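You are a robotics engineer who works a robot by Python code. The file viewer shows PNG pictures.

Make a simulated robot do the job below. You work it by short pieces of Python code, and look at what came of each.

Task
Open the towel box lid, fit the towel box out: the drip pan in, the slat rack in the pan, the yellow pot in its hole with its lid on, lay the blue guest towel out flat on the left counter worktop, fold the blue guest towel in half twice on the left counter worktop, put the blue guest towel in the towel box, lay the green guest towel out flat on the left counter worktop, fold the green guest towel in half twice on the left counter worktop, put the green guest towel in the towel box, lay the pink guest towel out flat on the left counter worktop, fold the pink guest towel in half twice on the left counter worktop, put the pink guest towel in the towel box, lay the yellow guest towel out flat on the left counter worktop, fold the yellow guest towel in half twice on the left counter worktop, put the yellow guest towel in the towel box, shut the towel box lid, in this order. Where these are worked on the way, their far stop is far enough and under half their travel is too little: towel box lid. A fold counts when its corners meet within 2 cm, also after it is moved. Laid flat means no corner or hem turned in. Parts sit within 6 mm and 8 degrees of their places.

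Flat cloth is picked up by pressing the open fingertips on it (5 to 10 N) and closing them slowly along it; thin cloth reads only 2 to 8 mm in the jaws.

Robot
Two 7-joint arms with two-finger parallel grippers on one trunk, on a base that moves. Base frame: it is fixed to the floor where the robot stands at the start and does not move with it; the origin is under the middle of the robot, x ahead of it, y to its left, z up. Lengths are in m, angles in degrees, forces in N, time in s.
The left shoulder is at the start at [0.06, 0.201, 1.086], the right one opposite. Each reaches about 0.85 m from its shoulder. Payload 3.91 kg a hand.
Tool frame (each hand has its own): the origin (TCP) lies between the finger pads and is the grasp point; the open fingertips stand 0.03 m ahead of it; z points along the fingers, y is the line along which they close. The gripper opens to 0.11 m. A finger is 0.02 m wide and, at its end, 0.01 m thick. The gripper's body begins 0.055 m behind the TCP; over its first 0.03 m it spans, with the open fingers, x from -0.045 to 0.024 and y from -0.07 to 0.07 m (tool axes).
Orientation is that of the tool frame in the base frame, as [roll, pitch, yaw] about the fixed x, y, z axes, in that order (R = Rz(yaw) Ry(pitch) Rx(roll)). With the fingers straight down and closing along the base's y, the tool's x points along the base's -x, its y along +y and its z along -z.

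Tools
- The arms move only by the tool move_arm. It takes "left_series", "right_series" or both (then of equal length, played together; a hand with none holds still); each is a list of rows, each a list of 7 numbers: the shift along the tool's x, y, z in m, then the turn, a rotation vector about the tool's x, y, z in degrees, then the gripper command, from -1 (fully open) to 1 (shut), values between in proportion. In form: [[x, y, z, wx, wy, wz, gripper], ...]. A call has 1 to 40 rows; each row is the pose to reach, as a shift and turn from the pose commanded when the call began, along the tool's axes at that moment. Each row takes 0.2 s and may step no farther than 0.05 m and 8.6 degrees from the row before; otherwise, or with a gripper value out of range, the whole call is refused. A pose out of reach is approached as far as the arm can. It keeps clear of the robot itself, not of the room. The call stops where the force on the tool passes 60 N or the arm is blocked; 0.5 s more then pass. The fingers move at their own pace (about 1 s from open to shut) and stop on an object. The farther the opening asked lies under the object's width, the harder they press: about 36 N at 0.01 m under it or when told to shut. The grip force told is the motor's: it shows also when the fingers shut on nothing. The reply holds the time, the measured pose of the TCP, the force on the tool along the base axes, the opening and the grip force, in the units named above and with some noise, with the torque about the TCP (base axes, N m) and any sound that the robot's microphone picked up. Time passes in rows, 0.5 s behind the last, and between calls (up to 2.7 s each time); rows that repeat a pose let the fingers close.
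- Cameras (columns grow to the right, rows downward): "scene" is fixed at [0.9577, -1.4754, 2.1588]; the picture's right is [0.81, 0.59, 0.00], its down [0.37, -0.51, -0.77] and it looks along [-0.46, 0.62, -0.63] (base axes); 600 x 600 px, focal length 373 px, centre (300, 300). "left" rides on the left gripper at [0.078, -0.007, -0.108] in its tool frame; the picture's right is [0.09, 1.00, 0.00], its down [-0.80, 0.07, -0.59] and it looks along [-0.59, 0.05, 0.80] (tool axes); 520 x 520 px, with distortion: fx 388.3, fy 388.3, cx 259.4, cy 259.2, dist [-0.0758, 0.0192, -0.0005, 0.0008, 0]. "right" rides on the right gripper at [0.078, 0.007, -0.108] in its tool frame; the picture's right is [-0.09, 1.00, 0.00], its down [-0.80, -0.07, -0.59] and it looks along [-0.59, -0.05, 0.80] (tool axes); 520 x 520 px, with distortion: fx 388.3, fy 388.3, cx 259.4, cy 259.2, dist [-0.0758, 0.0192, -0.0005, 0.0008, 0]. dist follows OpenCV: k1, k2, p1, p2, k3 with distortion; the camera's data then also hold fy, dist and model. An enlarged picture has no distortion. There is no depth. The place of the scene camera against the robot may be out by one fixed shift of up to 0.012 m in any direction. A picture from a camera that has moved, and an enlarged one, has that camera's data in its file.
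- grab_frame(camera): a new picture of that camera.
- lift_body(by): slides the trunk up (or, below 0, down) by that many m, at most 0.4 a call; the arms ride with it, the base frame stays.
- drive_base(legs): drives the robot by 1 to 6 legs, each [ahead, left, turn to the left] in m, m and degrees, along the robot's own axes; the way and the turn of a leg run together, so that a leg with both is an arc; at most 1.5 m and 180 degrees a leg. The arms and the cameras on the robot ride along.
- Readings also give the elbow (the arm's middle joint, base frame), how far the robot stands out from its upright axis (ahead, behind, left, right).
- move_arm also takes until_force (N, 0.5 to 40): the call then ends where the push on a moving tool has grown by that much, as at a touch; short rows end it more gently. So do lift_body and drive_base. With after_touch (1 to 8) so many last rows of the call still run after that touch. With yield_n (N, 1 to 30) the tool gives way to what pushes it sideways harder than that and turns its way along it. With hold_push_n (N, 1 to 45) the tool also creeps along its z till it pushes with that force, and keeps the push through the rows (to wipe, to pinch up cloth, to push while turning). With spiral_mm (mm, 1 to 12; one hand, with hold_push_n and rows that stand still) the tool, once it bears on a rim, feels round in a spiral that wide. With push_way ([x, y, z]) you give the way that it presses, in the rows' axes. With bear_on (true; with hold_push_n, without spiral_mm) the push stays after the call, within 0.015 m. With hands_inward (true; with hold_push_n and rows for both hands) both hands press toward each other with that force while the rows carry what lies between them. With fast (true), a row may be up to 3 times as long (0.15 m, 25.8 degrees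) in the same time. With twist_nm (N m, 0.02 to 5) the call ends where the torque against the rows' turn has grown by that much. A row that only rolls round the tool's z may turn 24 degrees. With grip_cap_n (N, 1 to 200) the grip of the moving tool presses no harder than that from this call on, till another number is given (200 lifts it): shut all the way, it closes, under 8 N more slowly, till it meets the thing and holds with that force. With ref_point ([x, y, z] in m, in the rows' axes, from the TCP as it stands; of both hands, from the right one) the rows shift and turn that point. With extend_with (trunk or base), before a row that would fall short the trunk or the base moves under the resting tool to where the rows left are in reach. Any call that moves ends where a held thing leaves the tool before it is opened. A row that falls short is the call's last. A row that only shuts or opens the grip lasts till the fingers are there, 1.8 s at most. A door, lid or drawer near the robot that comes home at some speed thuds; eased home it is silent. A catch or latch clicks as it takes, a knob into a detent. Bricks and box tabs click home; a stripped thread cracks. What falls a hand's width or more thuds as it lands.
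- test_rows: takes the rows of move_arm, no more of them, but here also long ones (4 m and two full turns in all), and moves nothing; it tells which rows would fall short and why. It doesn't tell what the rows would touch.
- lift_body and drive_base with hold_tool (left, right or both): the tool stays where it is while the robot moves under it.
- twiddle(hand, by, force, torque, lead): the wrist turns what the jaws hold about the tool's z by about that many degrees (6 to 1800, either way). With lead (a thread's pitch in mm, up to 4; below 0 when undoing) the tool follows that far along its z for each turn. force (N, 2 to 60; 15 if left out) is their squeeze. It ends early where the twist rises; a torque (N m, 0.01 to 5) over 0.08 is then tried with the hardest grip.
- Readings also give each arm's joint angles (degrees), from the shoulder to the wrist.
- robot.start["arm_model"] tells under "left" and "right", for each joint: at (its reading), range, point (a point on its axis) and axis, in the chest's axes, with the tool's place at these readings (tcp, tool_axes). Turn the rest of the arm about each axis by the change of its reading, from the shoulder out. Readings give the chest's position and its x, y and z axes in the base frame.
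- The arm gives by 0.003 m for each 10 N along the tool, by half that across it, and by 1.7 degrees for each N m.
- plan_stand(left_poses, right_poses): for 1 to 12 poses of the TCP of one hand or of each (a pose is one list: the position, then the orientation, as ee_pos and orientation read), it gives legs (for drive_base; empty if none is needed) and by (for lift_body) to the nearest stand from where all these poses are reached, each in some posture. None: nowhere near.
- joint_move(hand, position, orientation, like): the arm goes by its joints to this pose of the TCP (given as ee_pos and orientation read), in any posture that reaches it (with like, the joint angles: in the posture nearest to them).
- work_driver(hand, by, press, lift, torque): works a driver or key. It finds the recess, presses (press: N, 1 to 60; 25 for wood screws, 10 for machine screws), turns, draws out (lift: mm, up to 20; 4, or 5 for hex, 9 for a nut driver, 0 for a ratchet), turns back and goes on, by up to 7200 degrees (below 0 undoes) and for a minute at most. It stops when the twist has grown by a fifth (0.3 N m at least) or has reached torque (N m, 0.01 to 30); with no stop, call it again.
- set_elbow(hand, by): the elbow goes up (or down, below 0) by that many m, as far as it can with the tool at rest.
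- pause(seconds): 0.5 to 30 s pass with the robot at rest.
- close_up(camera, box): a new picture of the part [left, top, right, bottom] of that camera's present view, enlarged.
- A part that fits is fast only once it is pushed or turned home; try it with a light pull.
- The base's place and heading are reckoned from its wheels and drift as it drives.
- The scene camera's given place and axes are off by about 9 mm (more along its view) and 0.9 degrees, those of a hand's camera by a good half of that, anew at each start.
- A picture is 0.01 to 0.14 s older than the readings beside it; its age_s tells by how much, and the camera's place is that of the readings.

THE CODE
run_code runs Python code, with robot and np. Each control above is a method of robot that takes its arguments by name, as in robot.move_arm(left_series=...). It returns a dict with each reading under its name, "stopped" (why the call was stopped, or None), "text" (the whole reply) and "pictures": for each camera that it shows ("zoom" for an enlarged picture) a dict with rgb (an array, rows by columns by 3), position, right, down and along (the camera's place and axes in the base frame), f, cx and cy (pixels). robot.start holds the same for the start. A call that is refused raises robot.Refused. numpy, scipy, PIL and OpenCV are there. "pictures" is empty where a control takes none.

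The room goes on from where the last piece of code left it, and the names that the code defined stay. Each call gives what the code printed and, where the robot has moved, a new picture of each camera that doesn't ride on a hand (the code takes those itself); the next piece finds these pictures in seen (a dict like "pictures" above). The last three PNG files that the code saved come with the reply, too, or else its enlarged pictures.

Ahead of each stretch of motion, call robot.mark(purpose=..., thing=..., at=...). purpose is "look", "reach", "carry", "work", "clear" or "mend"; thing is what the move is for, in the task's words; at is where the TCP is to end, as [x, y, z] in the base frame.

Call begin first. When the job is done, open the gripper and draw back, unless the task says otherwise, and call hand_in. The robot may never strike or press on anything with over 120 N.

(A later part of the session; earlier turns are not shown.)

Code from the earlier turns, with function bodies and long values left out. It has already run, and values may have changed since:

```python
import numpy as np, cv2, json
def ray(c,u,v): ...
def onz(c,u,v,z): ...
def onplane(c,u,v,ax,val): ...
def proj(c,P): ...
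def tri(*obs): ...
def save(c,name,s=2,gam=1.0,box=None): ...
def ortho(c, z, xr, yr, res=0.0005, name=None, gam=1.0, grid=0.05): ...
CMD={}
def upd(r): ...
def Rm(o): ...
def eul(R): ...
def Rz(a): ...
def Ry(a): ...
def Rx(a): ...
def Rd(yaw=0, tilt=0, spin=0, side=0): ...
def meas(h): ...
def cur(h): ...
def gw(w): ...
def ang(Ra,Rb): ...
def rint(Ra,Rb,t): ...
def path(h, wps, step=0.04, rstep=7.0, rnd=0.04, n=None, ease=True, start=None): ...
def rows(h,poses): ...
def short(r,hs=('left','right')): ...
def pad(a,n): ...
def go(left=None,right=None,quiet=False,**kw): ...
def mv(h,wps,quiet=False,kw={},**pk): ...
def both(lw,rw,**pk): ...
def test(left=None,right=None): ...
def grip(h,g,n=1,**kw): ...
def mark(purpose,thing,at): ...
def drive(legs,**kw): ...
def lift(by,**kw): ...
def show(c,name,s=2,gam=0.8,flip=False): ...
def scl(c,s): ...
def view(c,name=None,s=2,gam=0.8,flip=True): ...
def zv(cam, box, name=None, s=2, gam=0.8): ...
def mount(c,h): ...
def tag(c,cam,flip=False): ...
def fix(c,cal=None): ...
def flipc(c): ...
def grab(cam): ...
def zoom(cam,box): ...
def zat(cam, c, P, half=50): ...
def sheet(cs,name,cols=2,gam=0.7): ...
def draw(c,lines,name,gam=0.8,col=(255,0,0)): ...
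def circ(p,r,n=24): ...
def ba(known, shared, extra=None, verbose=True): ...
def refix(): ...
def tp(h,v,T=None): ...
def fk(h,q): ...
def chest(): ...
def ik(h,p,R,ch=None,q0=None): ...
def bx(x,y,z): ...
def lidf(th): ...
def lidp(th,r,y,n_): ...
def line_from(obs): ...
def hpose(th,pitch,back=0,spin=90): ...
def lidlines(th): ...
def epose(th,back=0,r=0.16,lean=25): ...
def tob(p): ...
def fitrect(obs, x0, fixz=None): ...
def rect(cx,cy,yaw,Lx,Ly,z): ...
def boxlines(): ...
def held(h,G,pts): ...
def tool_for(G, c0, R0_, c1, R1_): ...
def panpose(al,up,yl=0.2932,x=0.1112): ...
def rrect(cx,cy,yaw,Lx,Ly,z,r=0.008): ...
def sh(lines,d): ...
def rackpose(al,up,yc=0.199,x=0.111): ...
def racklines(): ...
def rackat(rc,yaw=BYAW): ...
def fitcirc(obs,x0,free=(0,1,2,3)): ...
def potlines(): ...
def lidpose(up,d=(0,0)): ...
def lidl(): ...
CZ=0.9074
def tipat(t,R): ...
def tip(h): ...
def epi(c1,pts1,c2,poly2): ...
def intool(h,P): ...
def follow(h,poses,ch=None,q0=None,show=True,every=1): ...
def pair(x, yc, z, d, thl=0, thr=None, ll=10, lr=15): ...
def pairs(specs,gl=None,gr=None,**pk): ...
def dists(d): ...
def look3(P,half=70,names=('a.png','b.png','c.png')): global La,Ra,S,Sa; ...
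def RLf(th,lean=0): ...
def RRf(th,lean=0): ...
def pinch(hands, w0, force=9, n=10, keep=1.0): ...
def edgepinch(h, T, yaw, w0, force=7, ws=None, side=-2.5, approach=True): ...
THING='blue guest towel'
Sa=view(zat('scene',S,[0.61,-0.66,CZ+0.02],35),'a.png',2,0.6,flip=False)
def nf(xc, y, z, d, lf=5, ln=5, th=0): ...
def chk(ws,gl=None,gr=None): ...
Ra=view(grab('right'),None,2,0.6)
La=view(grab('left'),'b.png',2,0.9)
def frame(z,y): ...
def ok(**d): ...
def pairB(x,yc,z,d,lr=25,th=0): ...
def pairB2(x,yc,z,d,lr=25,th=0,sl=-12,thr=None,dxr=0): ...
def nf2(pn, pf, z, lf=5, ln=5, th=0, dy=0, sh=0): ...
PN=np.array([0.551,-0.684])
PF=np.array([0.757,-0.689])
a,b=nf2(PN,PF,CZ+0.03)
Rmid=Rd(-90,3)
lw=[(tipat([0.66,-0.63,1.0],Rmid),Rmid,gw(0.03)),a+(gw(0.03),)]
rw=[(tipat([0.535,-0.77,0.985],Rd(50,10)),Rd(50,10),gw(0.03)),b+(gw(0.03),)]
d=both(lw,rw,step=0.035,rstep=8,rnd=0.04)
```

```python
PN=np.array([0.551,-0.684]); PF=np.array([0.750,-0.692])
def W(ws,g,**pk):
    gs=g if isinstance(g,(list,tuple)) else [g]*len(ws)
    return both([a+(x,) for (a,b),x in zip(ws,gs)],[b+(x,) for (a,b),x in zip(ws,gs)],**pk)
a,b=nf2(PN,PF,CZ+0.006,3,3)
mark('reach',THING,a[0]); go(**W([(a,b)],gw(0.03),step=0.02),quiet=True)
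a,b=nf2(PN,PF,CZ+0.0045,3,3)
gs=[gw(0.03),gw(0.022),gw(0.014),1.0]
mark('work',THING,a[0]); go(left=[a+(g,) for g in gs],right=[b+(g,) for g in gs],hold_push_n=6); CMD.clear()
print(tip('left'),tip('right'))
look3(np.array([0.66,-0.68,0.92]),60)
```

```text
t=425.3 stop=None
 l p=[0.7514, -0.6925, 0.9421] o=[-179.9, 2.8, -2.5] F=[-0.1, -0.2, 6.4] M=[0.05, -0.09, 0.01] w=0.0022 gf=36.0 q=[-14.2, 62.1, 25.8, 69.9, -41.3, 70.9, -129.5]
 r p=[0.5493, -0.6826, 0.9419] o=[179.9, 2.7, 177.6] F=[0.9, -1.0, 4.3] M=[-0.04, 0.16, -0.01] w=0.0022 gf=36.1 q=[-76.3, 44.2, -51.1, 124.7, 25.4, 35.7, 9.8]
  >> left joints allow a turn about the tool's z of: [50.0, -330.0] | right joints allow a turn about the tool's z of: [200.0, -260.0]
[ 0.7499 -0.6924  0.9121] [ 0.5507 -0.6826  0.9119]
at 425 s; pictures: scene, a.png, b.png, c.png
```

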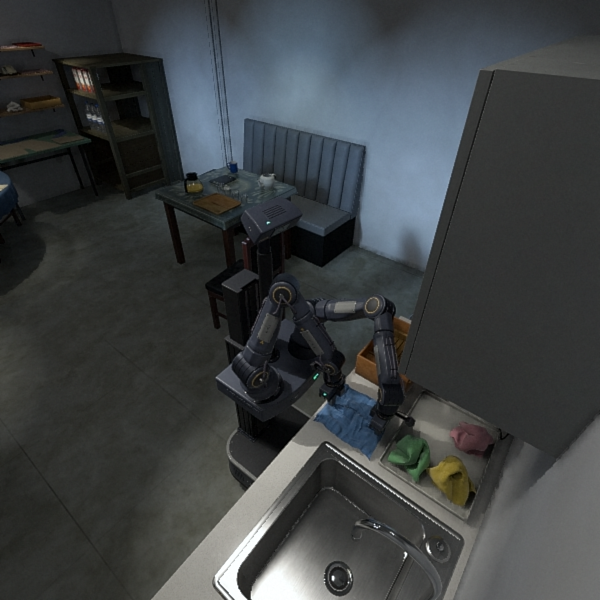

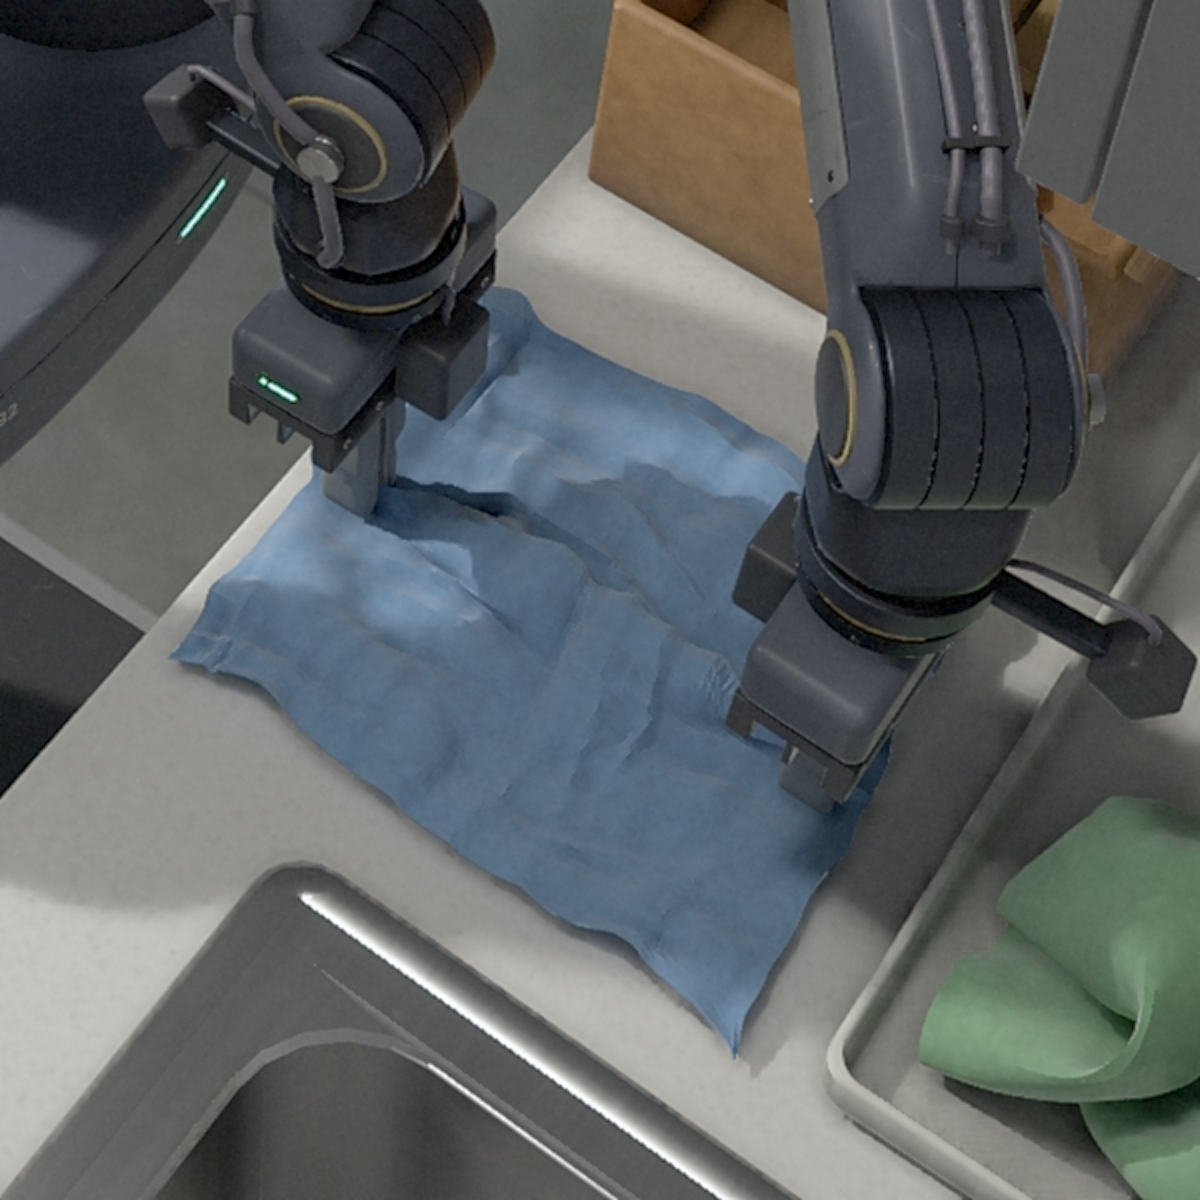

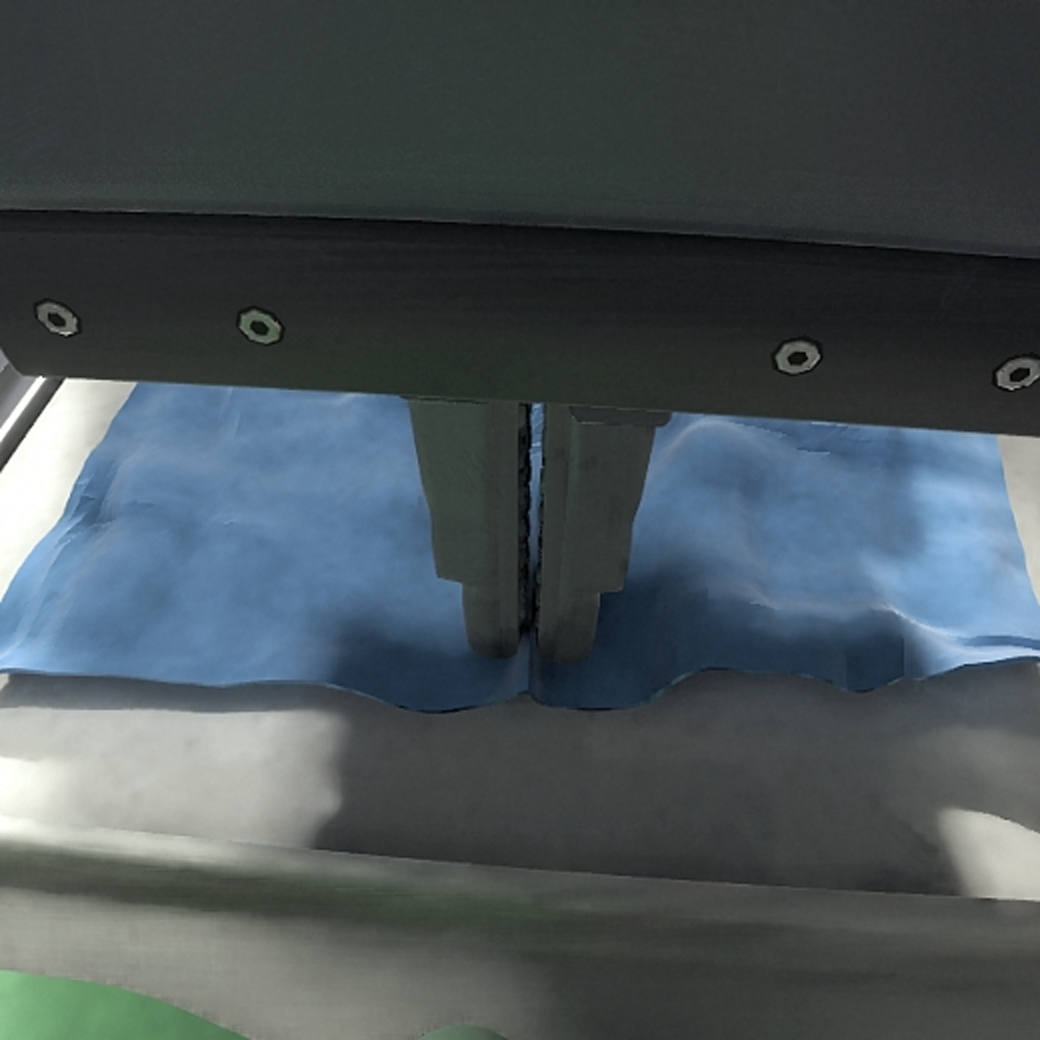

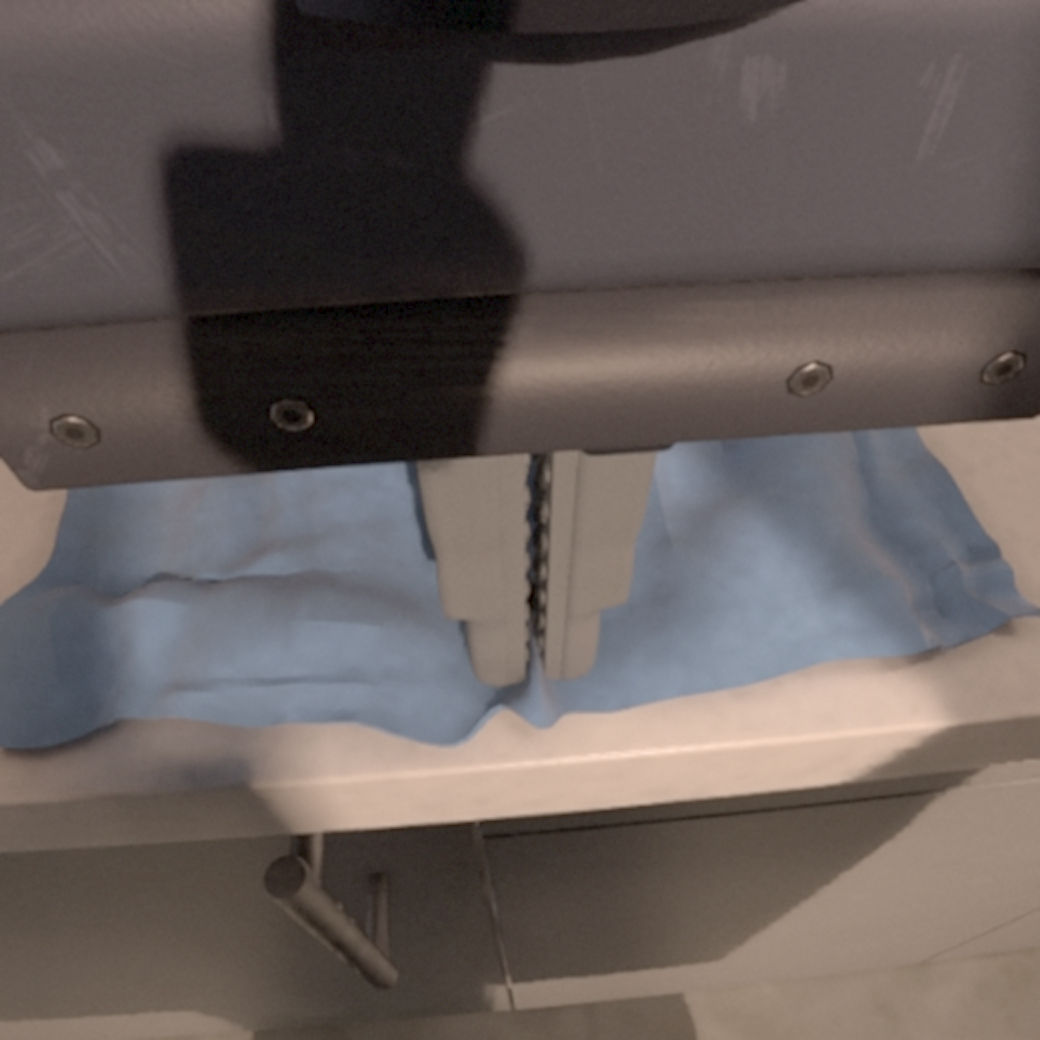

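```python
PN=tip('right')[:2]; PF=tip('left')[:2]
ws=[nf2(PN,PF,CZ+0.14,3,3,sh=0.002)]
d=W(ws,1.0,step=0.025)
if ok(**d):
    mark('work',THING,ws[-1][0][0]); go(**d)
    look3(np.array([0.66,-0.68,0.97]),60)
```

```text
every row is in reach
t=427.2 stop=None
 l p=[0.7511, -0.6923, 1.075] o=[-179.9, 3.0, -2.5] F=[-0.3, -0.1, -0.5] M=[0.03, -0.03, 0.01] w=0.0022 gf=35.9 q=[-18.7, 54.0, 28.9, 59.6, -36.4, 88.3, -133.2]
 r p=[0.55, -0.6834, 1.0757] o=[179.8, 2.8, 177.0] F=[0.6, 0.1, -0.6] M=[0.0, 0.08, -0.02] w=0.0022 gf=36.2 q=[-95.4, 31.2, -69.5, 114.0, 11.4, 61.5, 21.7]
  >> left joints allow a turn about the tool's z of: [40.0, -330.0] | right joints allow a turn about the tool's z of: [40.0, -220.0]
at 429 s; pictures: scene, a.png, b.png, c.png
```

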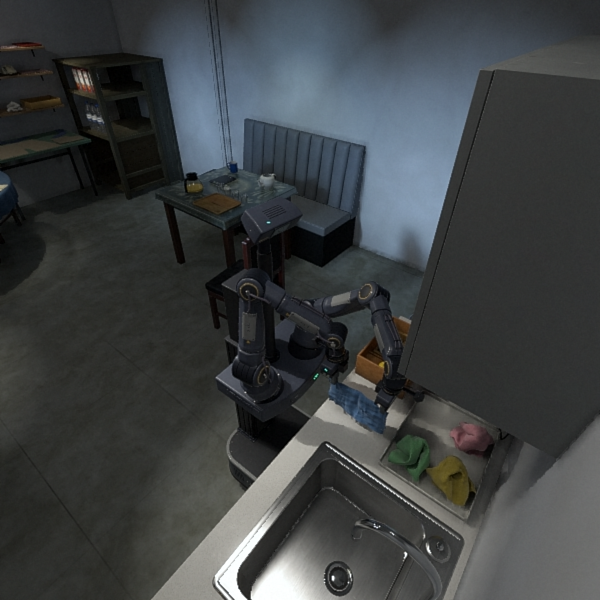

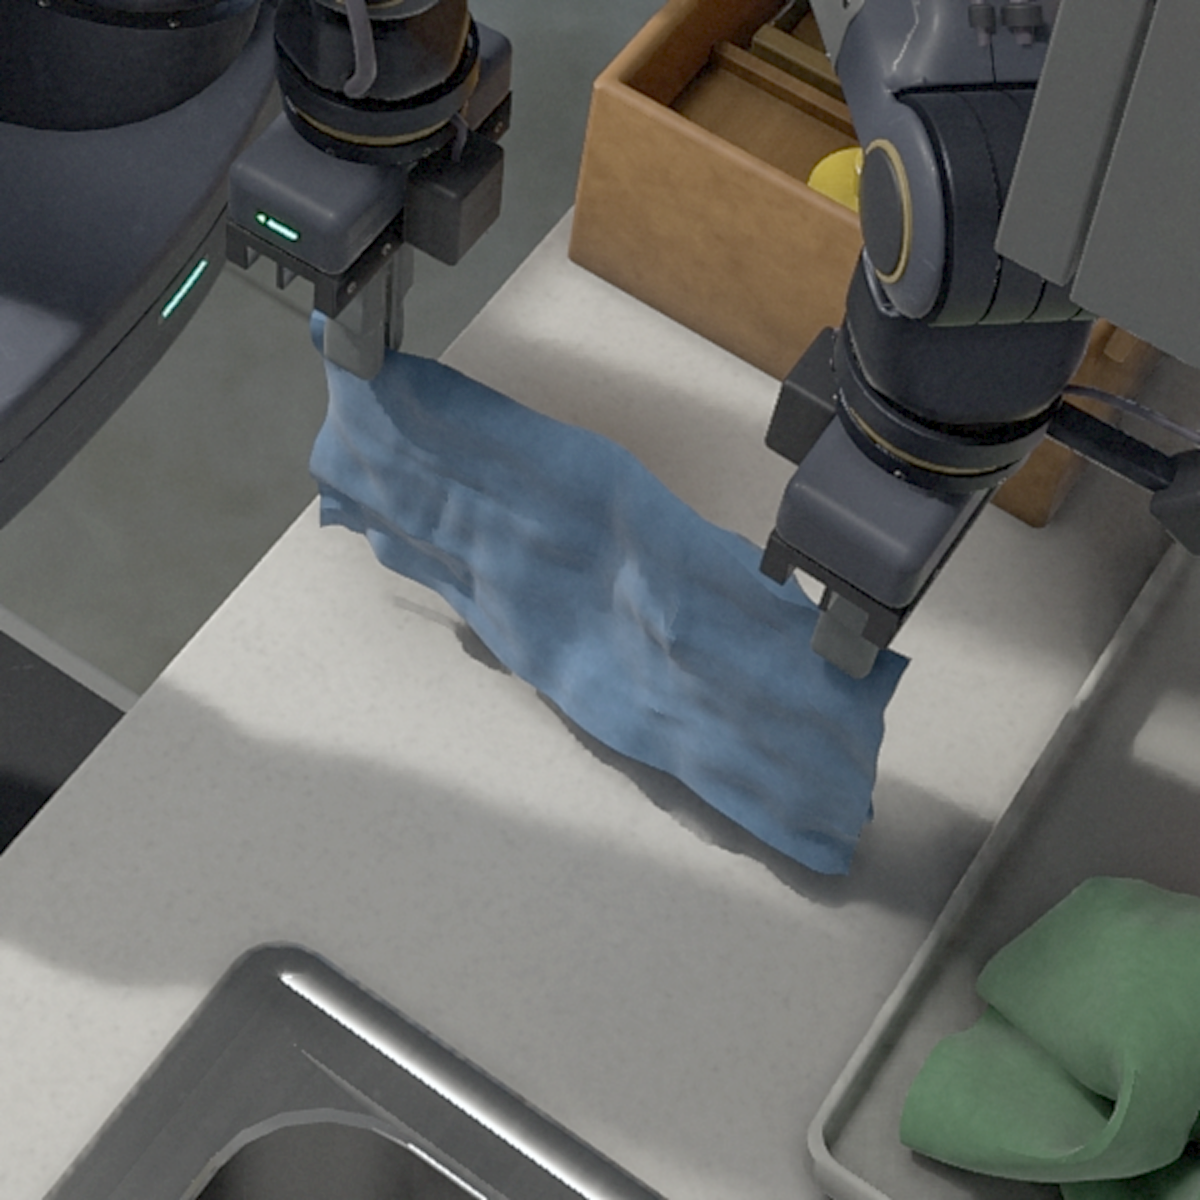

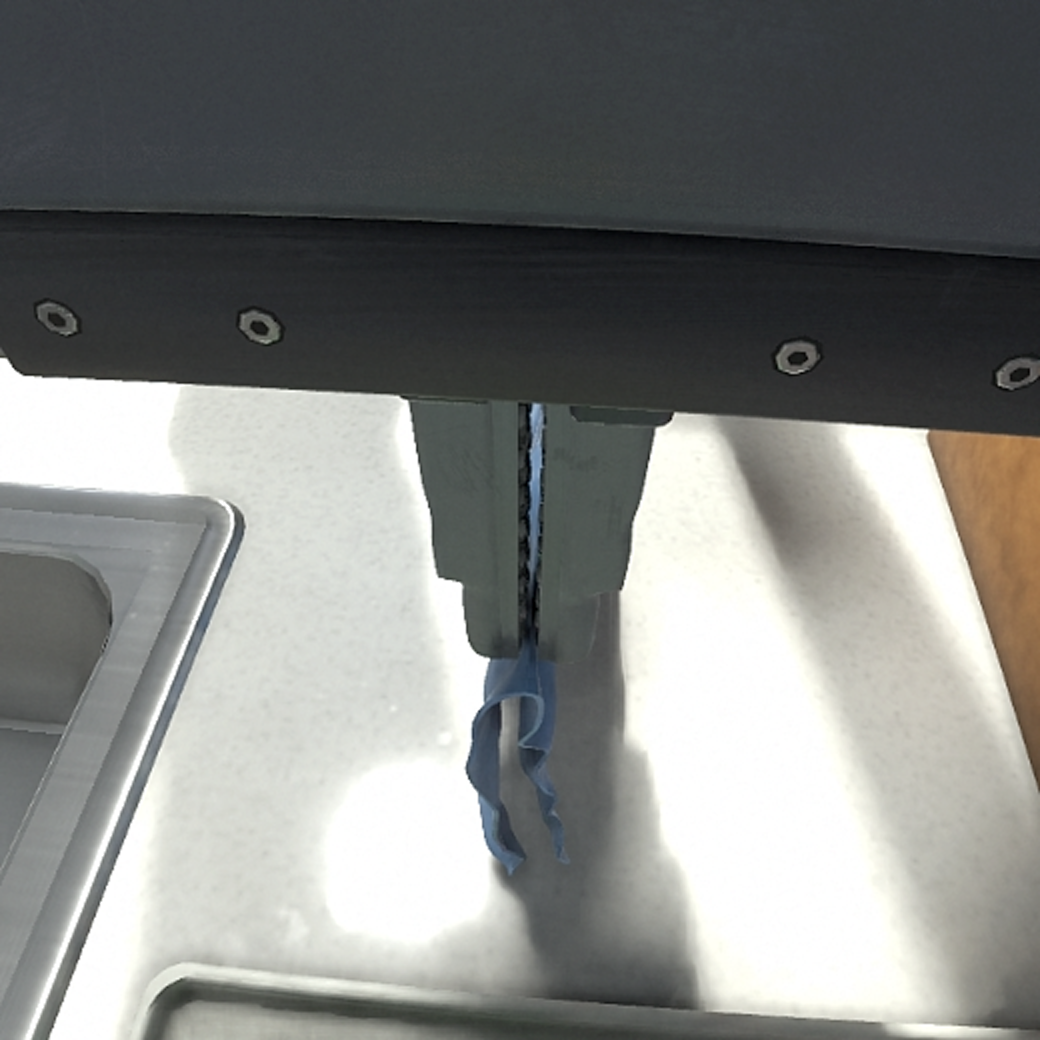

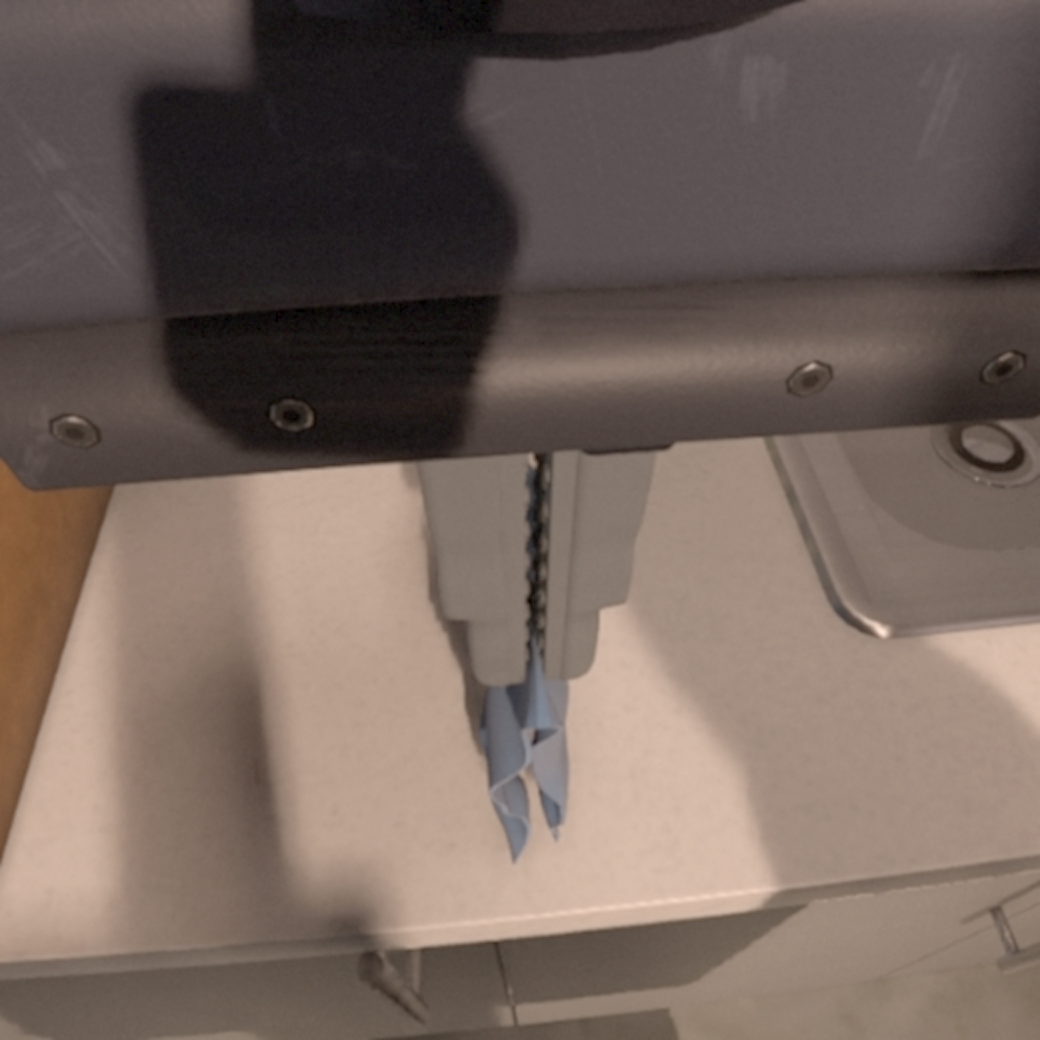

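```python
sp=[(0.045,0.135,0),(0.035,0.113,5),(-0.01,0.073,18),(-0.055,0.035,30),(-0.084,0.016,36)]
ws=[nf2(PN,PF,CZ+z,3,3,th,dy,0.002) for dy,z,th in sp]
d=W(ws,1.0,step=0.02,rnd=0.015)
print(len(d['left']))
if ok(**d):
    mark('work',THING,ws[-1][0][0]); go(**d)
    look3(np.array([0.66,-0.70,0.92]),60)
```

```text
14
left hand would fall short: row 13, 14 (row 13: joint 6 at its end (1 is at the shoulder); short by 0.006 m and 1.0 degrees; no clear posture reaches the last pose from here; it does with the base 0.0 m ahead and -0.1 to the left; it does with the tool turned by [-22.0, -17.0, -11.0] degrees about the base axes; with extend_with the robot looks for a place from which the rows are in reach)
at 429 s; pictures: scene
```

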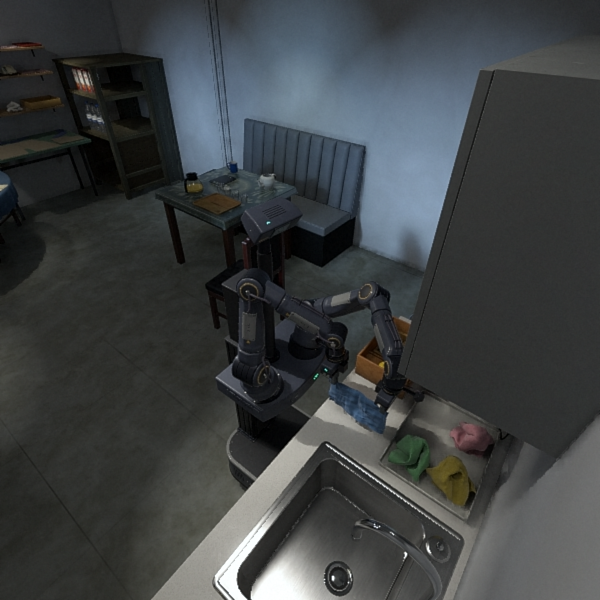

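```python
sp=[(0.055,0.135,0),(0.045,0.113,4),(0.0,0.073,13),(-0.045,0.035,22),(-0.074,0.014,27)]
ws=[nf2(PN,PF,CZ+z,3,3,th,dy,0.002) for dy,z,th in sp]
d=W(ws,1.0,step=0.02,rnd=0.015)
if ok(**d):
    mark('work',THING,ws[-1][0][0]); go(**d)
    look3(np.array([0.66,-0.70,0.92]),60)
```

```text
every row is in reach
t=432.7 stop=None
 l p=[0.747, -0.7796, 0.9458] o=[-152.9, 2.9, -1.2] F=[0.0, -0.4, -0.4] M=[0.05, 0.0, -0.01] w=0.0022 gf=36.0 q=[-37.6, 87.1, 16.6, 26.8, -47.4, 104.5, -131.4]
 r p=[0.5457, -0.7714, 0.9458] o=[152.9, 2.7, 175.8] F=[0.6, 0.0, -0.4] M=[-0.02, 0.08, 0.04] w=0.0022 gf=35.8 q=[-36.9, 22.1, -42.5, 135.3, 43.7, 32.5, -40.3]
  >> left joints allow a turn about the tool's z of: [40.0, -310.0] | right joints allow a turn about the tool's z of: [240.0, -240.0]
at 433 s; pictures: scene, a.png, b.png, c.png
```

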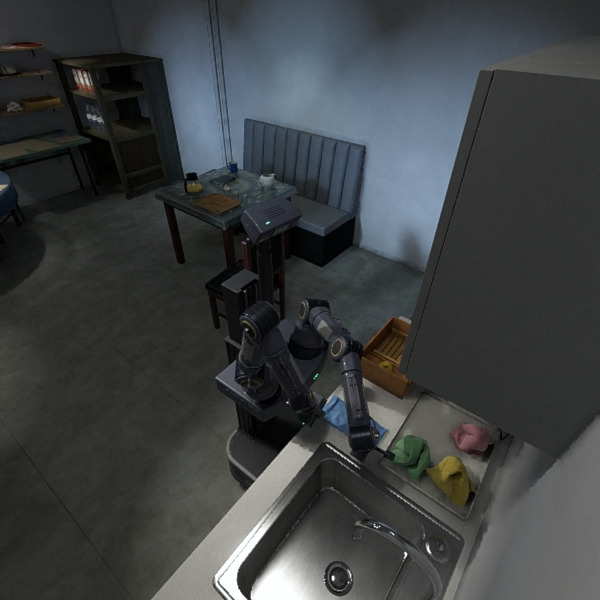

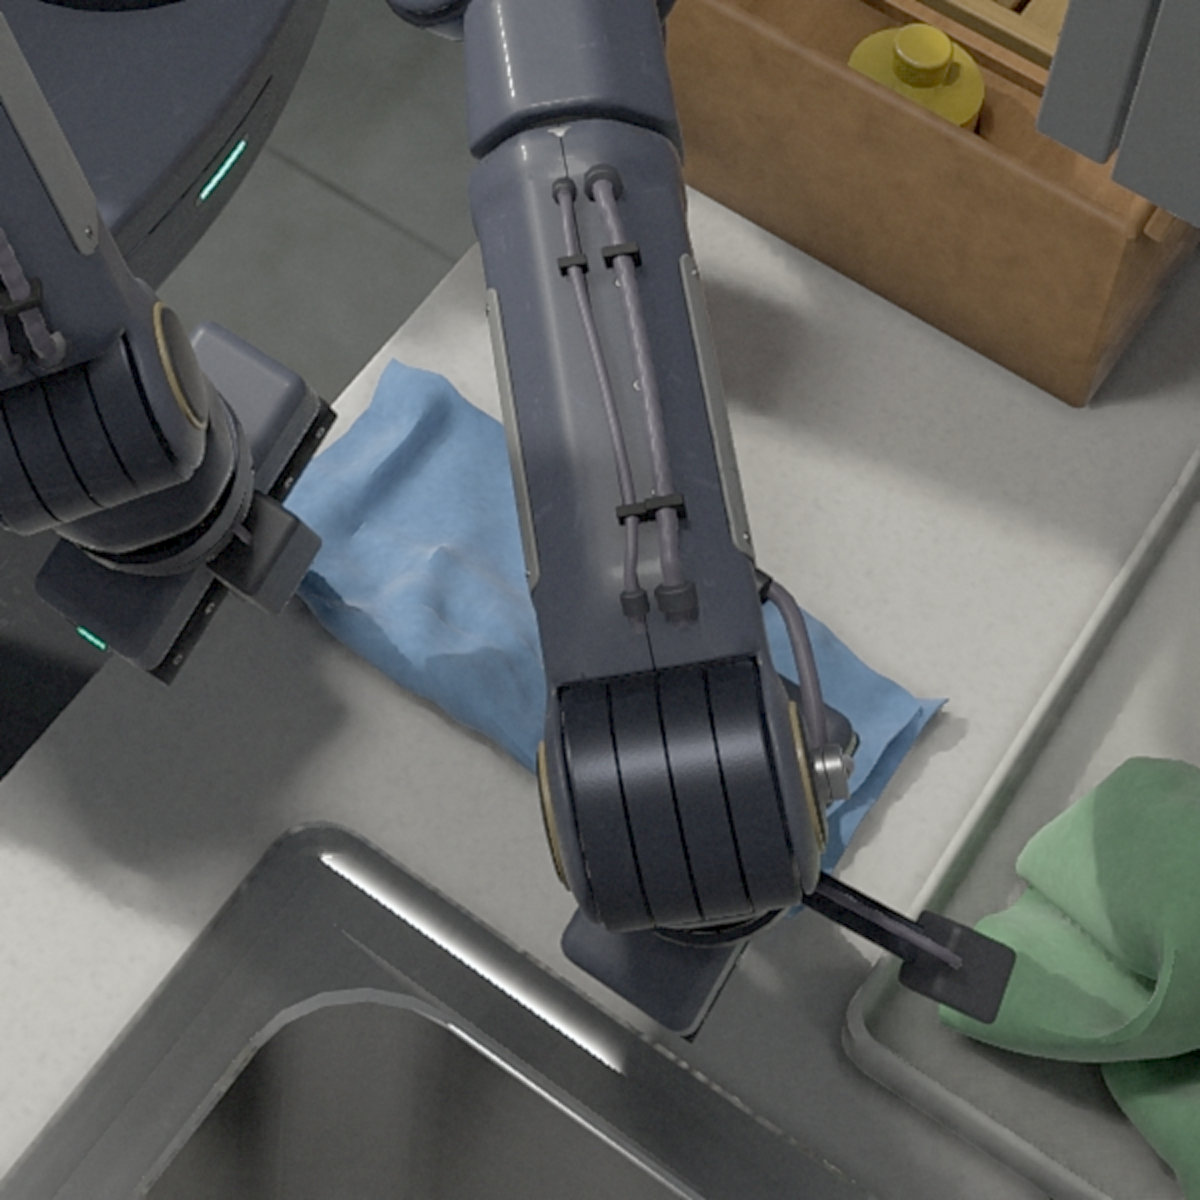

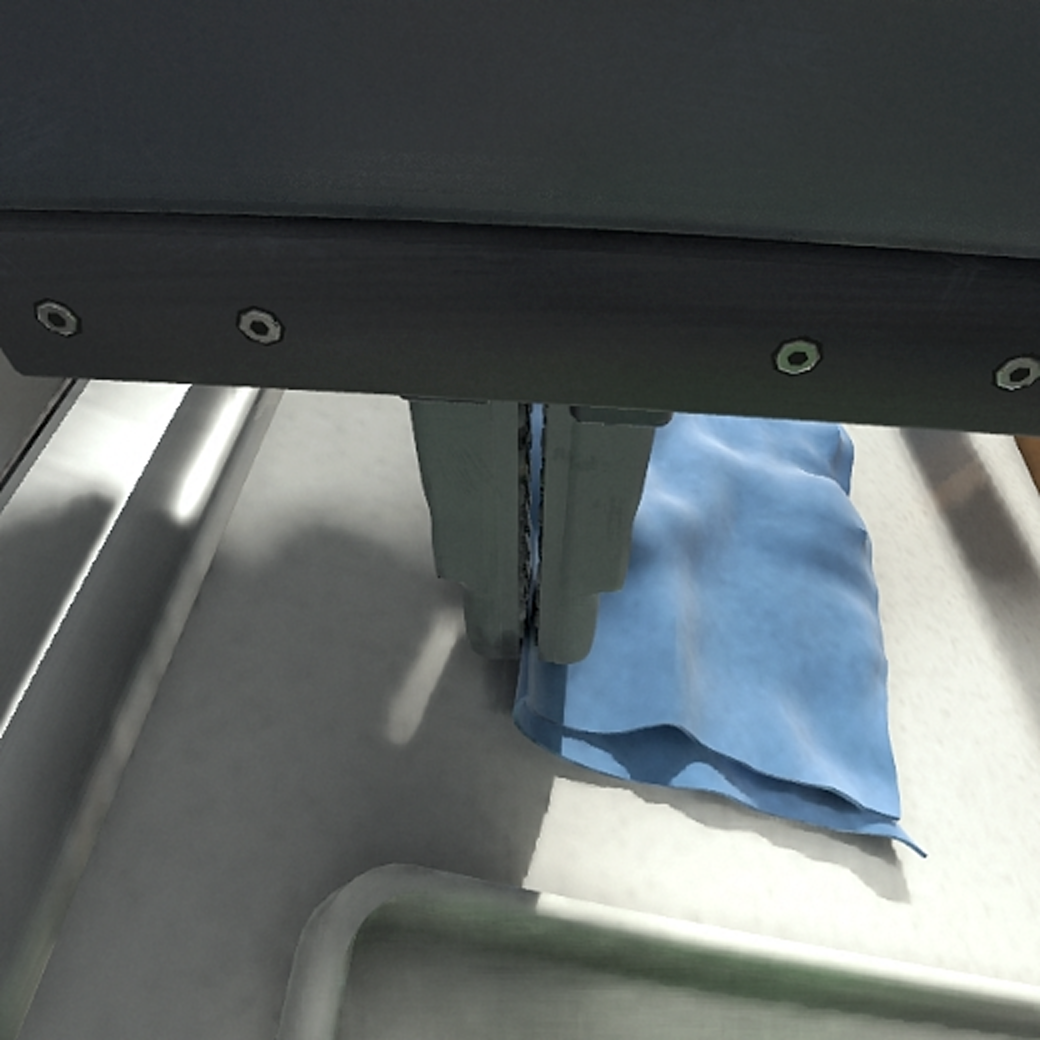

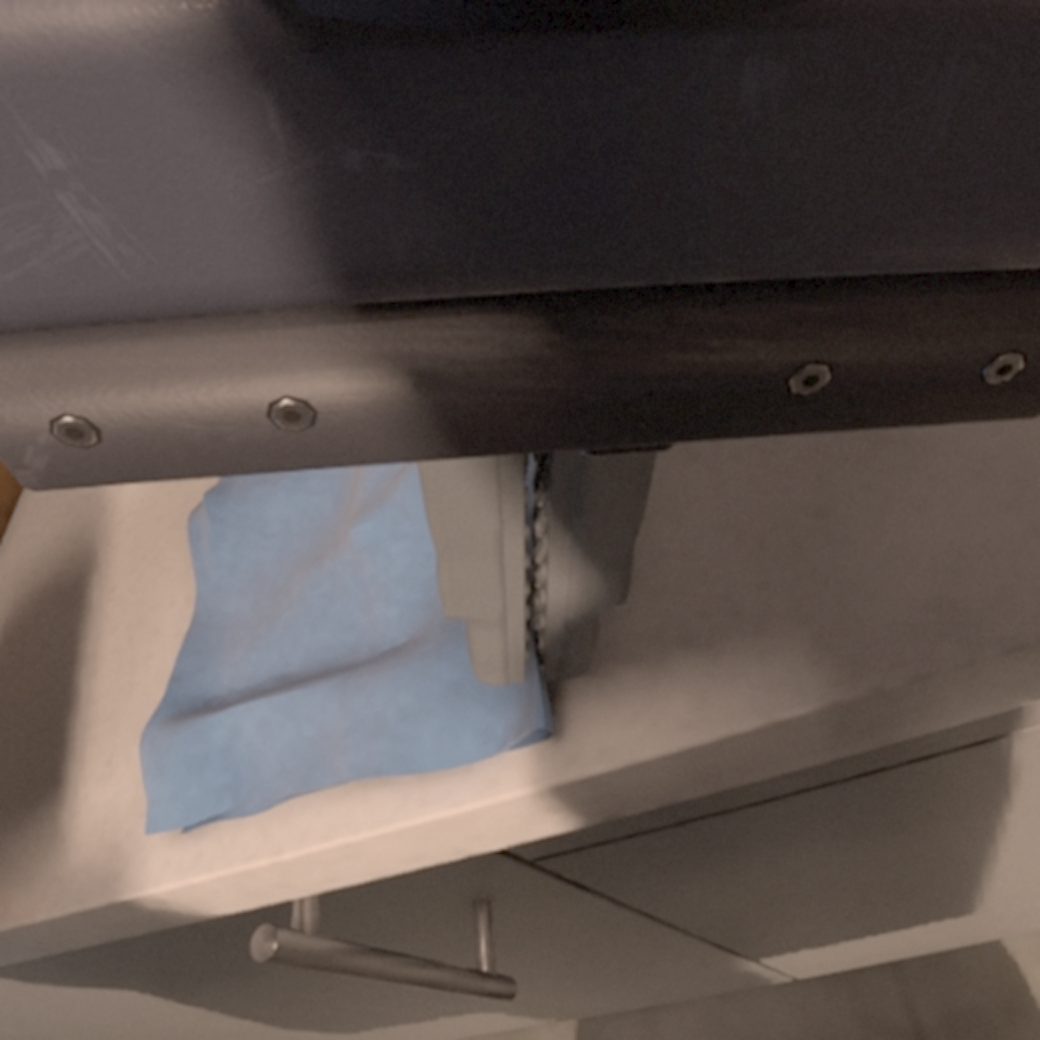

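```python
print('far top',tri((La,900,820),(Sa,922,701)),'far bot',tri((La,926,855),(Sa,948,699)))
print('near top',tri((Ra,147,833),(Sa,393,358)),'near bot',onz(Ra,183,832,CZ+0.003))
print(onz(La,900,820,CZ+0.008),onz(La,926,855,CZ+0.005),onz(Ra,147,833,CZ+0.006))
z1=zv('left',[780,740,1000,960],'a.png'); z2=zv('right',[90,720,310,940],'b.png',2,0.6)
```

```text
far top (array([ 0.7746, -0.67  ,  0.9221]), [0.0031, 0.0031]) far bot (array([ 0.7814, -0.6626,  0.921 ]), [0.0033, 0.0033])
near top (array([ 0.5378, -0.6502,  0.9164]), [0.0016, 0.0016]) near bot [ 0.5379 -0.6538  0.9104]
[ 0.7688 -0.6632  0.9154] [ 0.7749 -0.6525  0.9124] [ 0.5394 -0.6442  0.9134]
at 433 s; pictures: a.png, b.png
```

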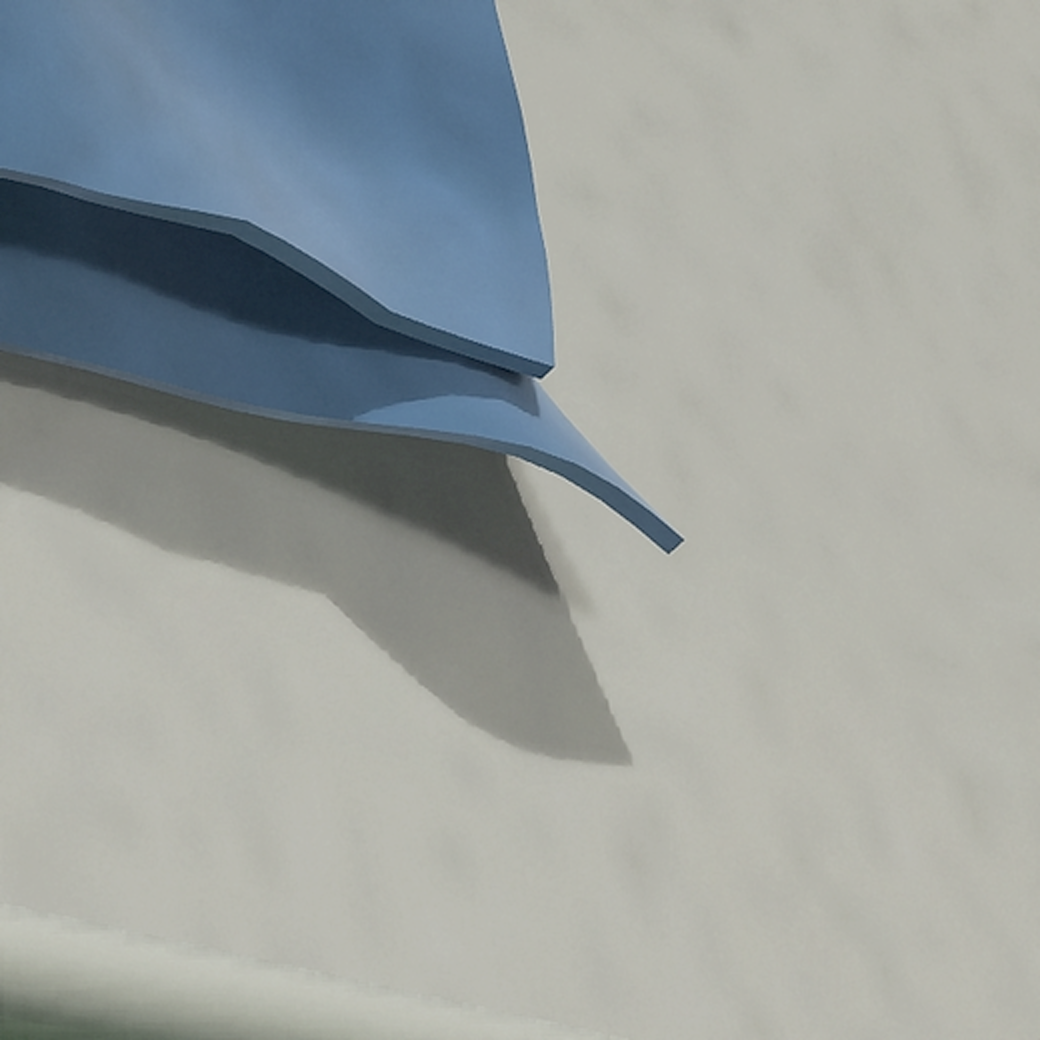

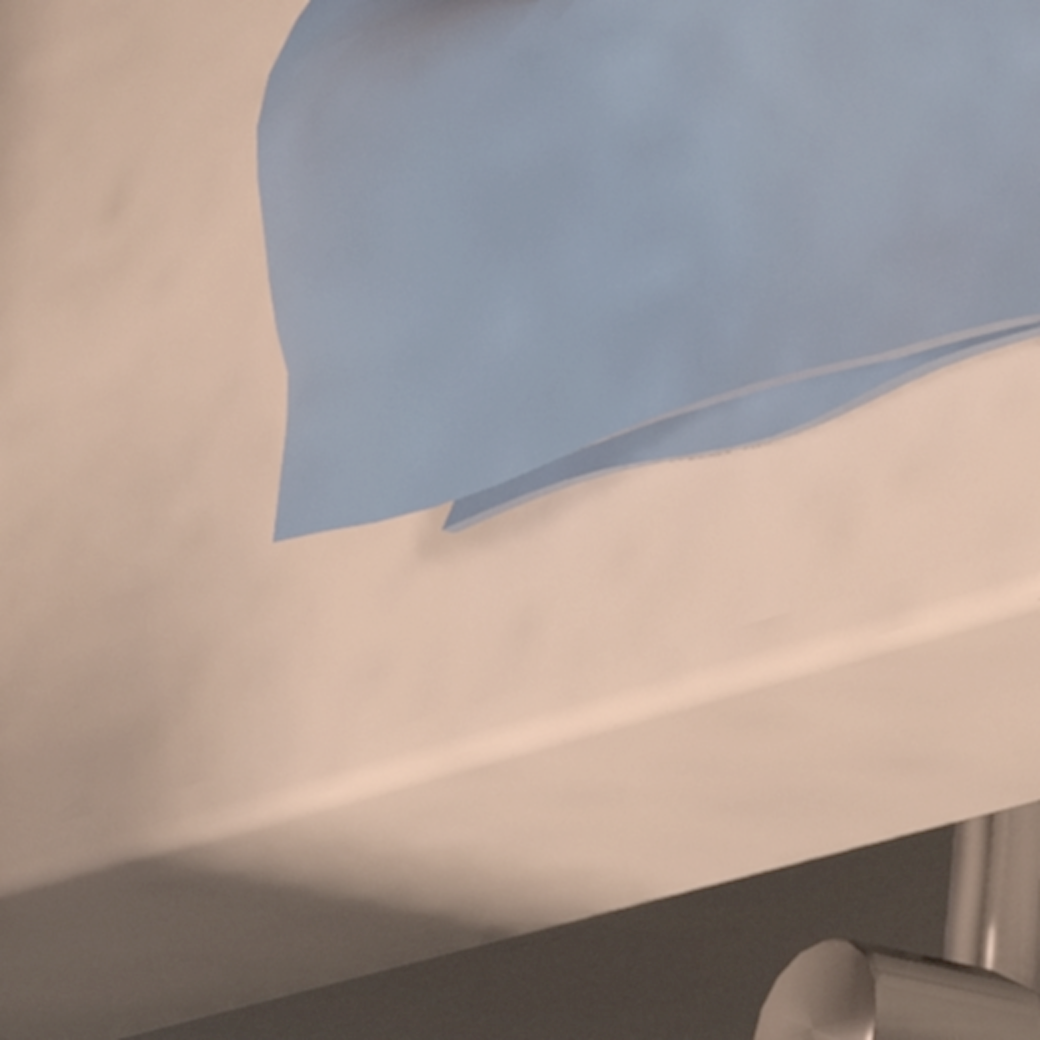

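```python
def pr(c,psi,d,z,lean=3,th=0,dz=0):
    # both hands on a line through c with heading psi (right hand to left hand), closing across it; th leans the fingers to the line's left
    ex=Rz(psi)@np.array([1.,0,0]); c=np.r_[c[:2],z]
    ll,lr=(lean,lean) if np.isscalar(lean) else lean
    RL=Rz(psi)@Rx(th)@Rd(-180,ll); RR=Rz(psi)@Rx(th)@Rd(0,lr)
    return (tipat(c+ex*d/2+[0,0,dz],RL),RL),(tipat(c-ex*d/2,RR),RR)
tl,tr=tip('left'),tip('right'); c0=(tl+tr)/2; d0=np.linalg.norm(tl-tr); ps0=np.degrees(np.arctan2(*(tl-tr)[1::-1]))
print(c0,d0,ps0)
a,b=ws[-1]
C2=np.array([0.654,-0.716])
ws=[pr(c0+[0,-0.014,0],ps0,d0,CZ+0.022,3,27),pr(c0+[0,-0.012,0],ps0+8,d0,CZ+0.055,3,16),pr([0.654,-0.735],45,0.16,CZ+0.065,5,4),pr(C2,87,0.097,CZ+0.055,7,0)]
d=W(ws,[gw(0.018),gw(0.025),gw(0.04),gw(0.046)],step=0.03,rstep=7.5,rnd=0.015)
print(len(d['left']))
if ok(**d):
    mark('clear',THING,ws[1][0][0])
    go(left=[a+(gw(0.018),)],right=[b+(gw(0.018),)],quiet=True)
    mark('reach',THING,ws[-1][0][0]); go(**d)
    look3(np.array([0.66,-0.70,0.92]),60)
```

```text
[ 0.6469 -0.7619  0.9191] 0.19814320893034384 -2.327209496938936
15
every row is in reach
t=437.7 stop=None
 l p=[0.6564, -0.6637, 0.9895] o=[-179.6, 7.2, 87.0] F=[-0.3, 0.0, -0.2] M=[0.0, -0.03, 0.02] w=0.0461 gf=0.1 q=[-20.6, 39.6, 14.0, 98.2, -24.6, 53.1, -42.3]
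 r p=[0.651, -0.7692, 0.9902] o=[179.9, 7.3, -93.2] F=[0.3, 0.2, 0.0] M=[-0.02, 0.04, -0.01] w=0.0461 gf=0.1 q=[-39.2, 29.9, -32.7, 108.4, 4.0, 47.9, -81.8]
  >> left joints allow a turn about the tool's z of: [150.0, -280.0] | right joints allow a turn about the tool's z of: [300.0, -150.0]
at 438 s; pictures: scene, a.png, b.png, c.png
```

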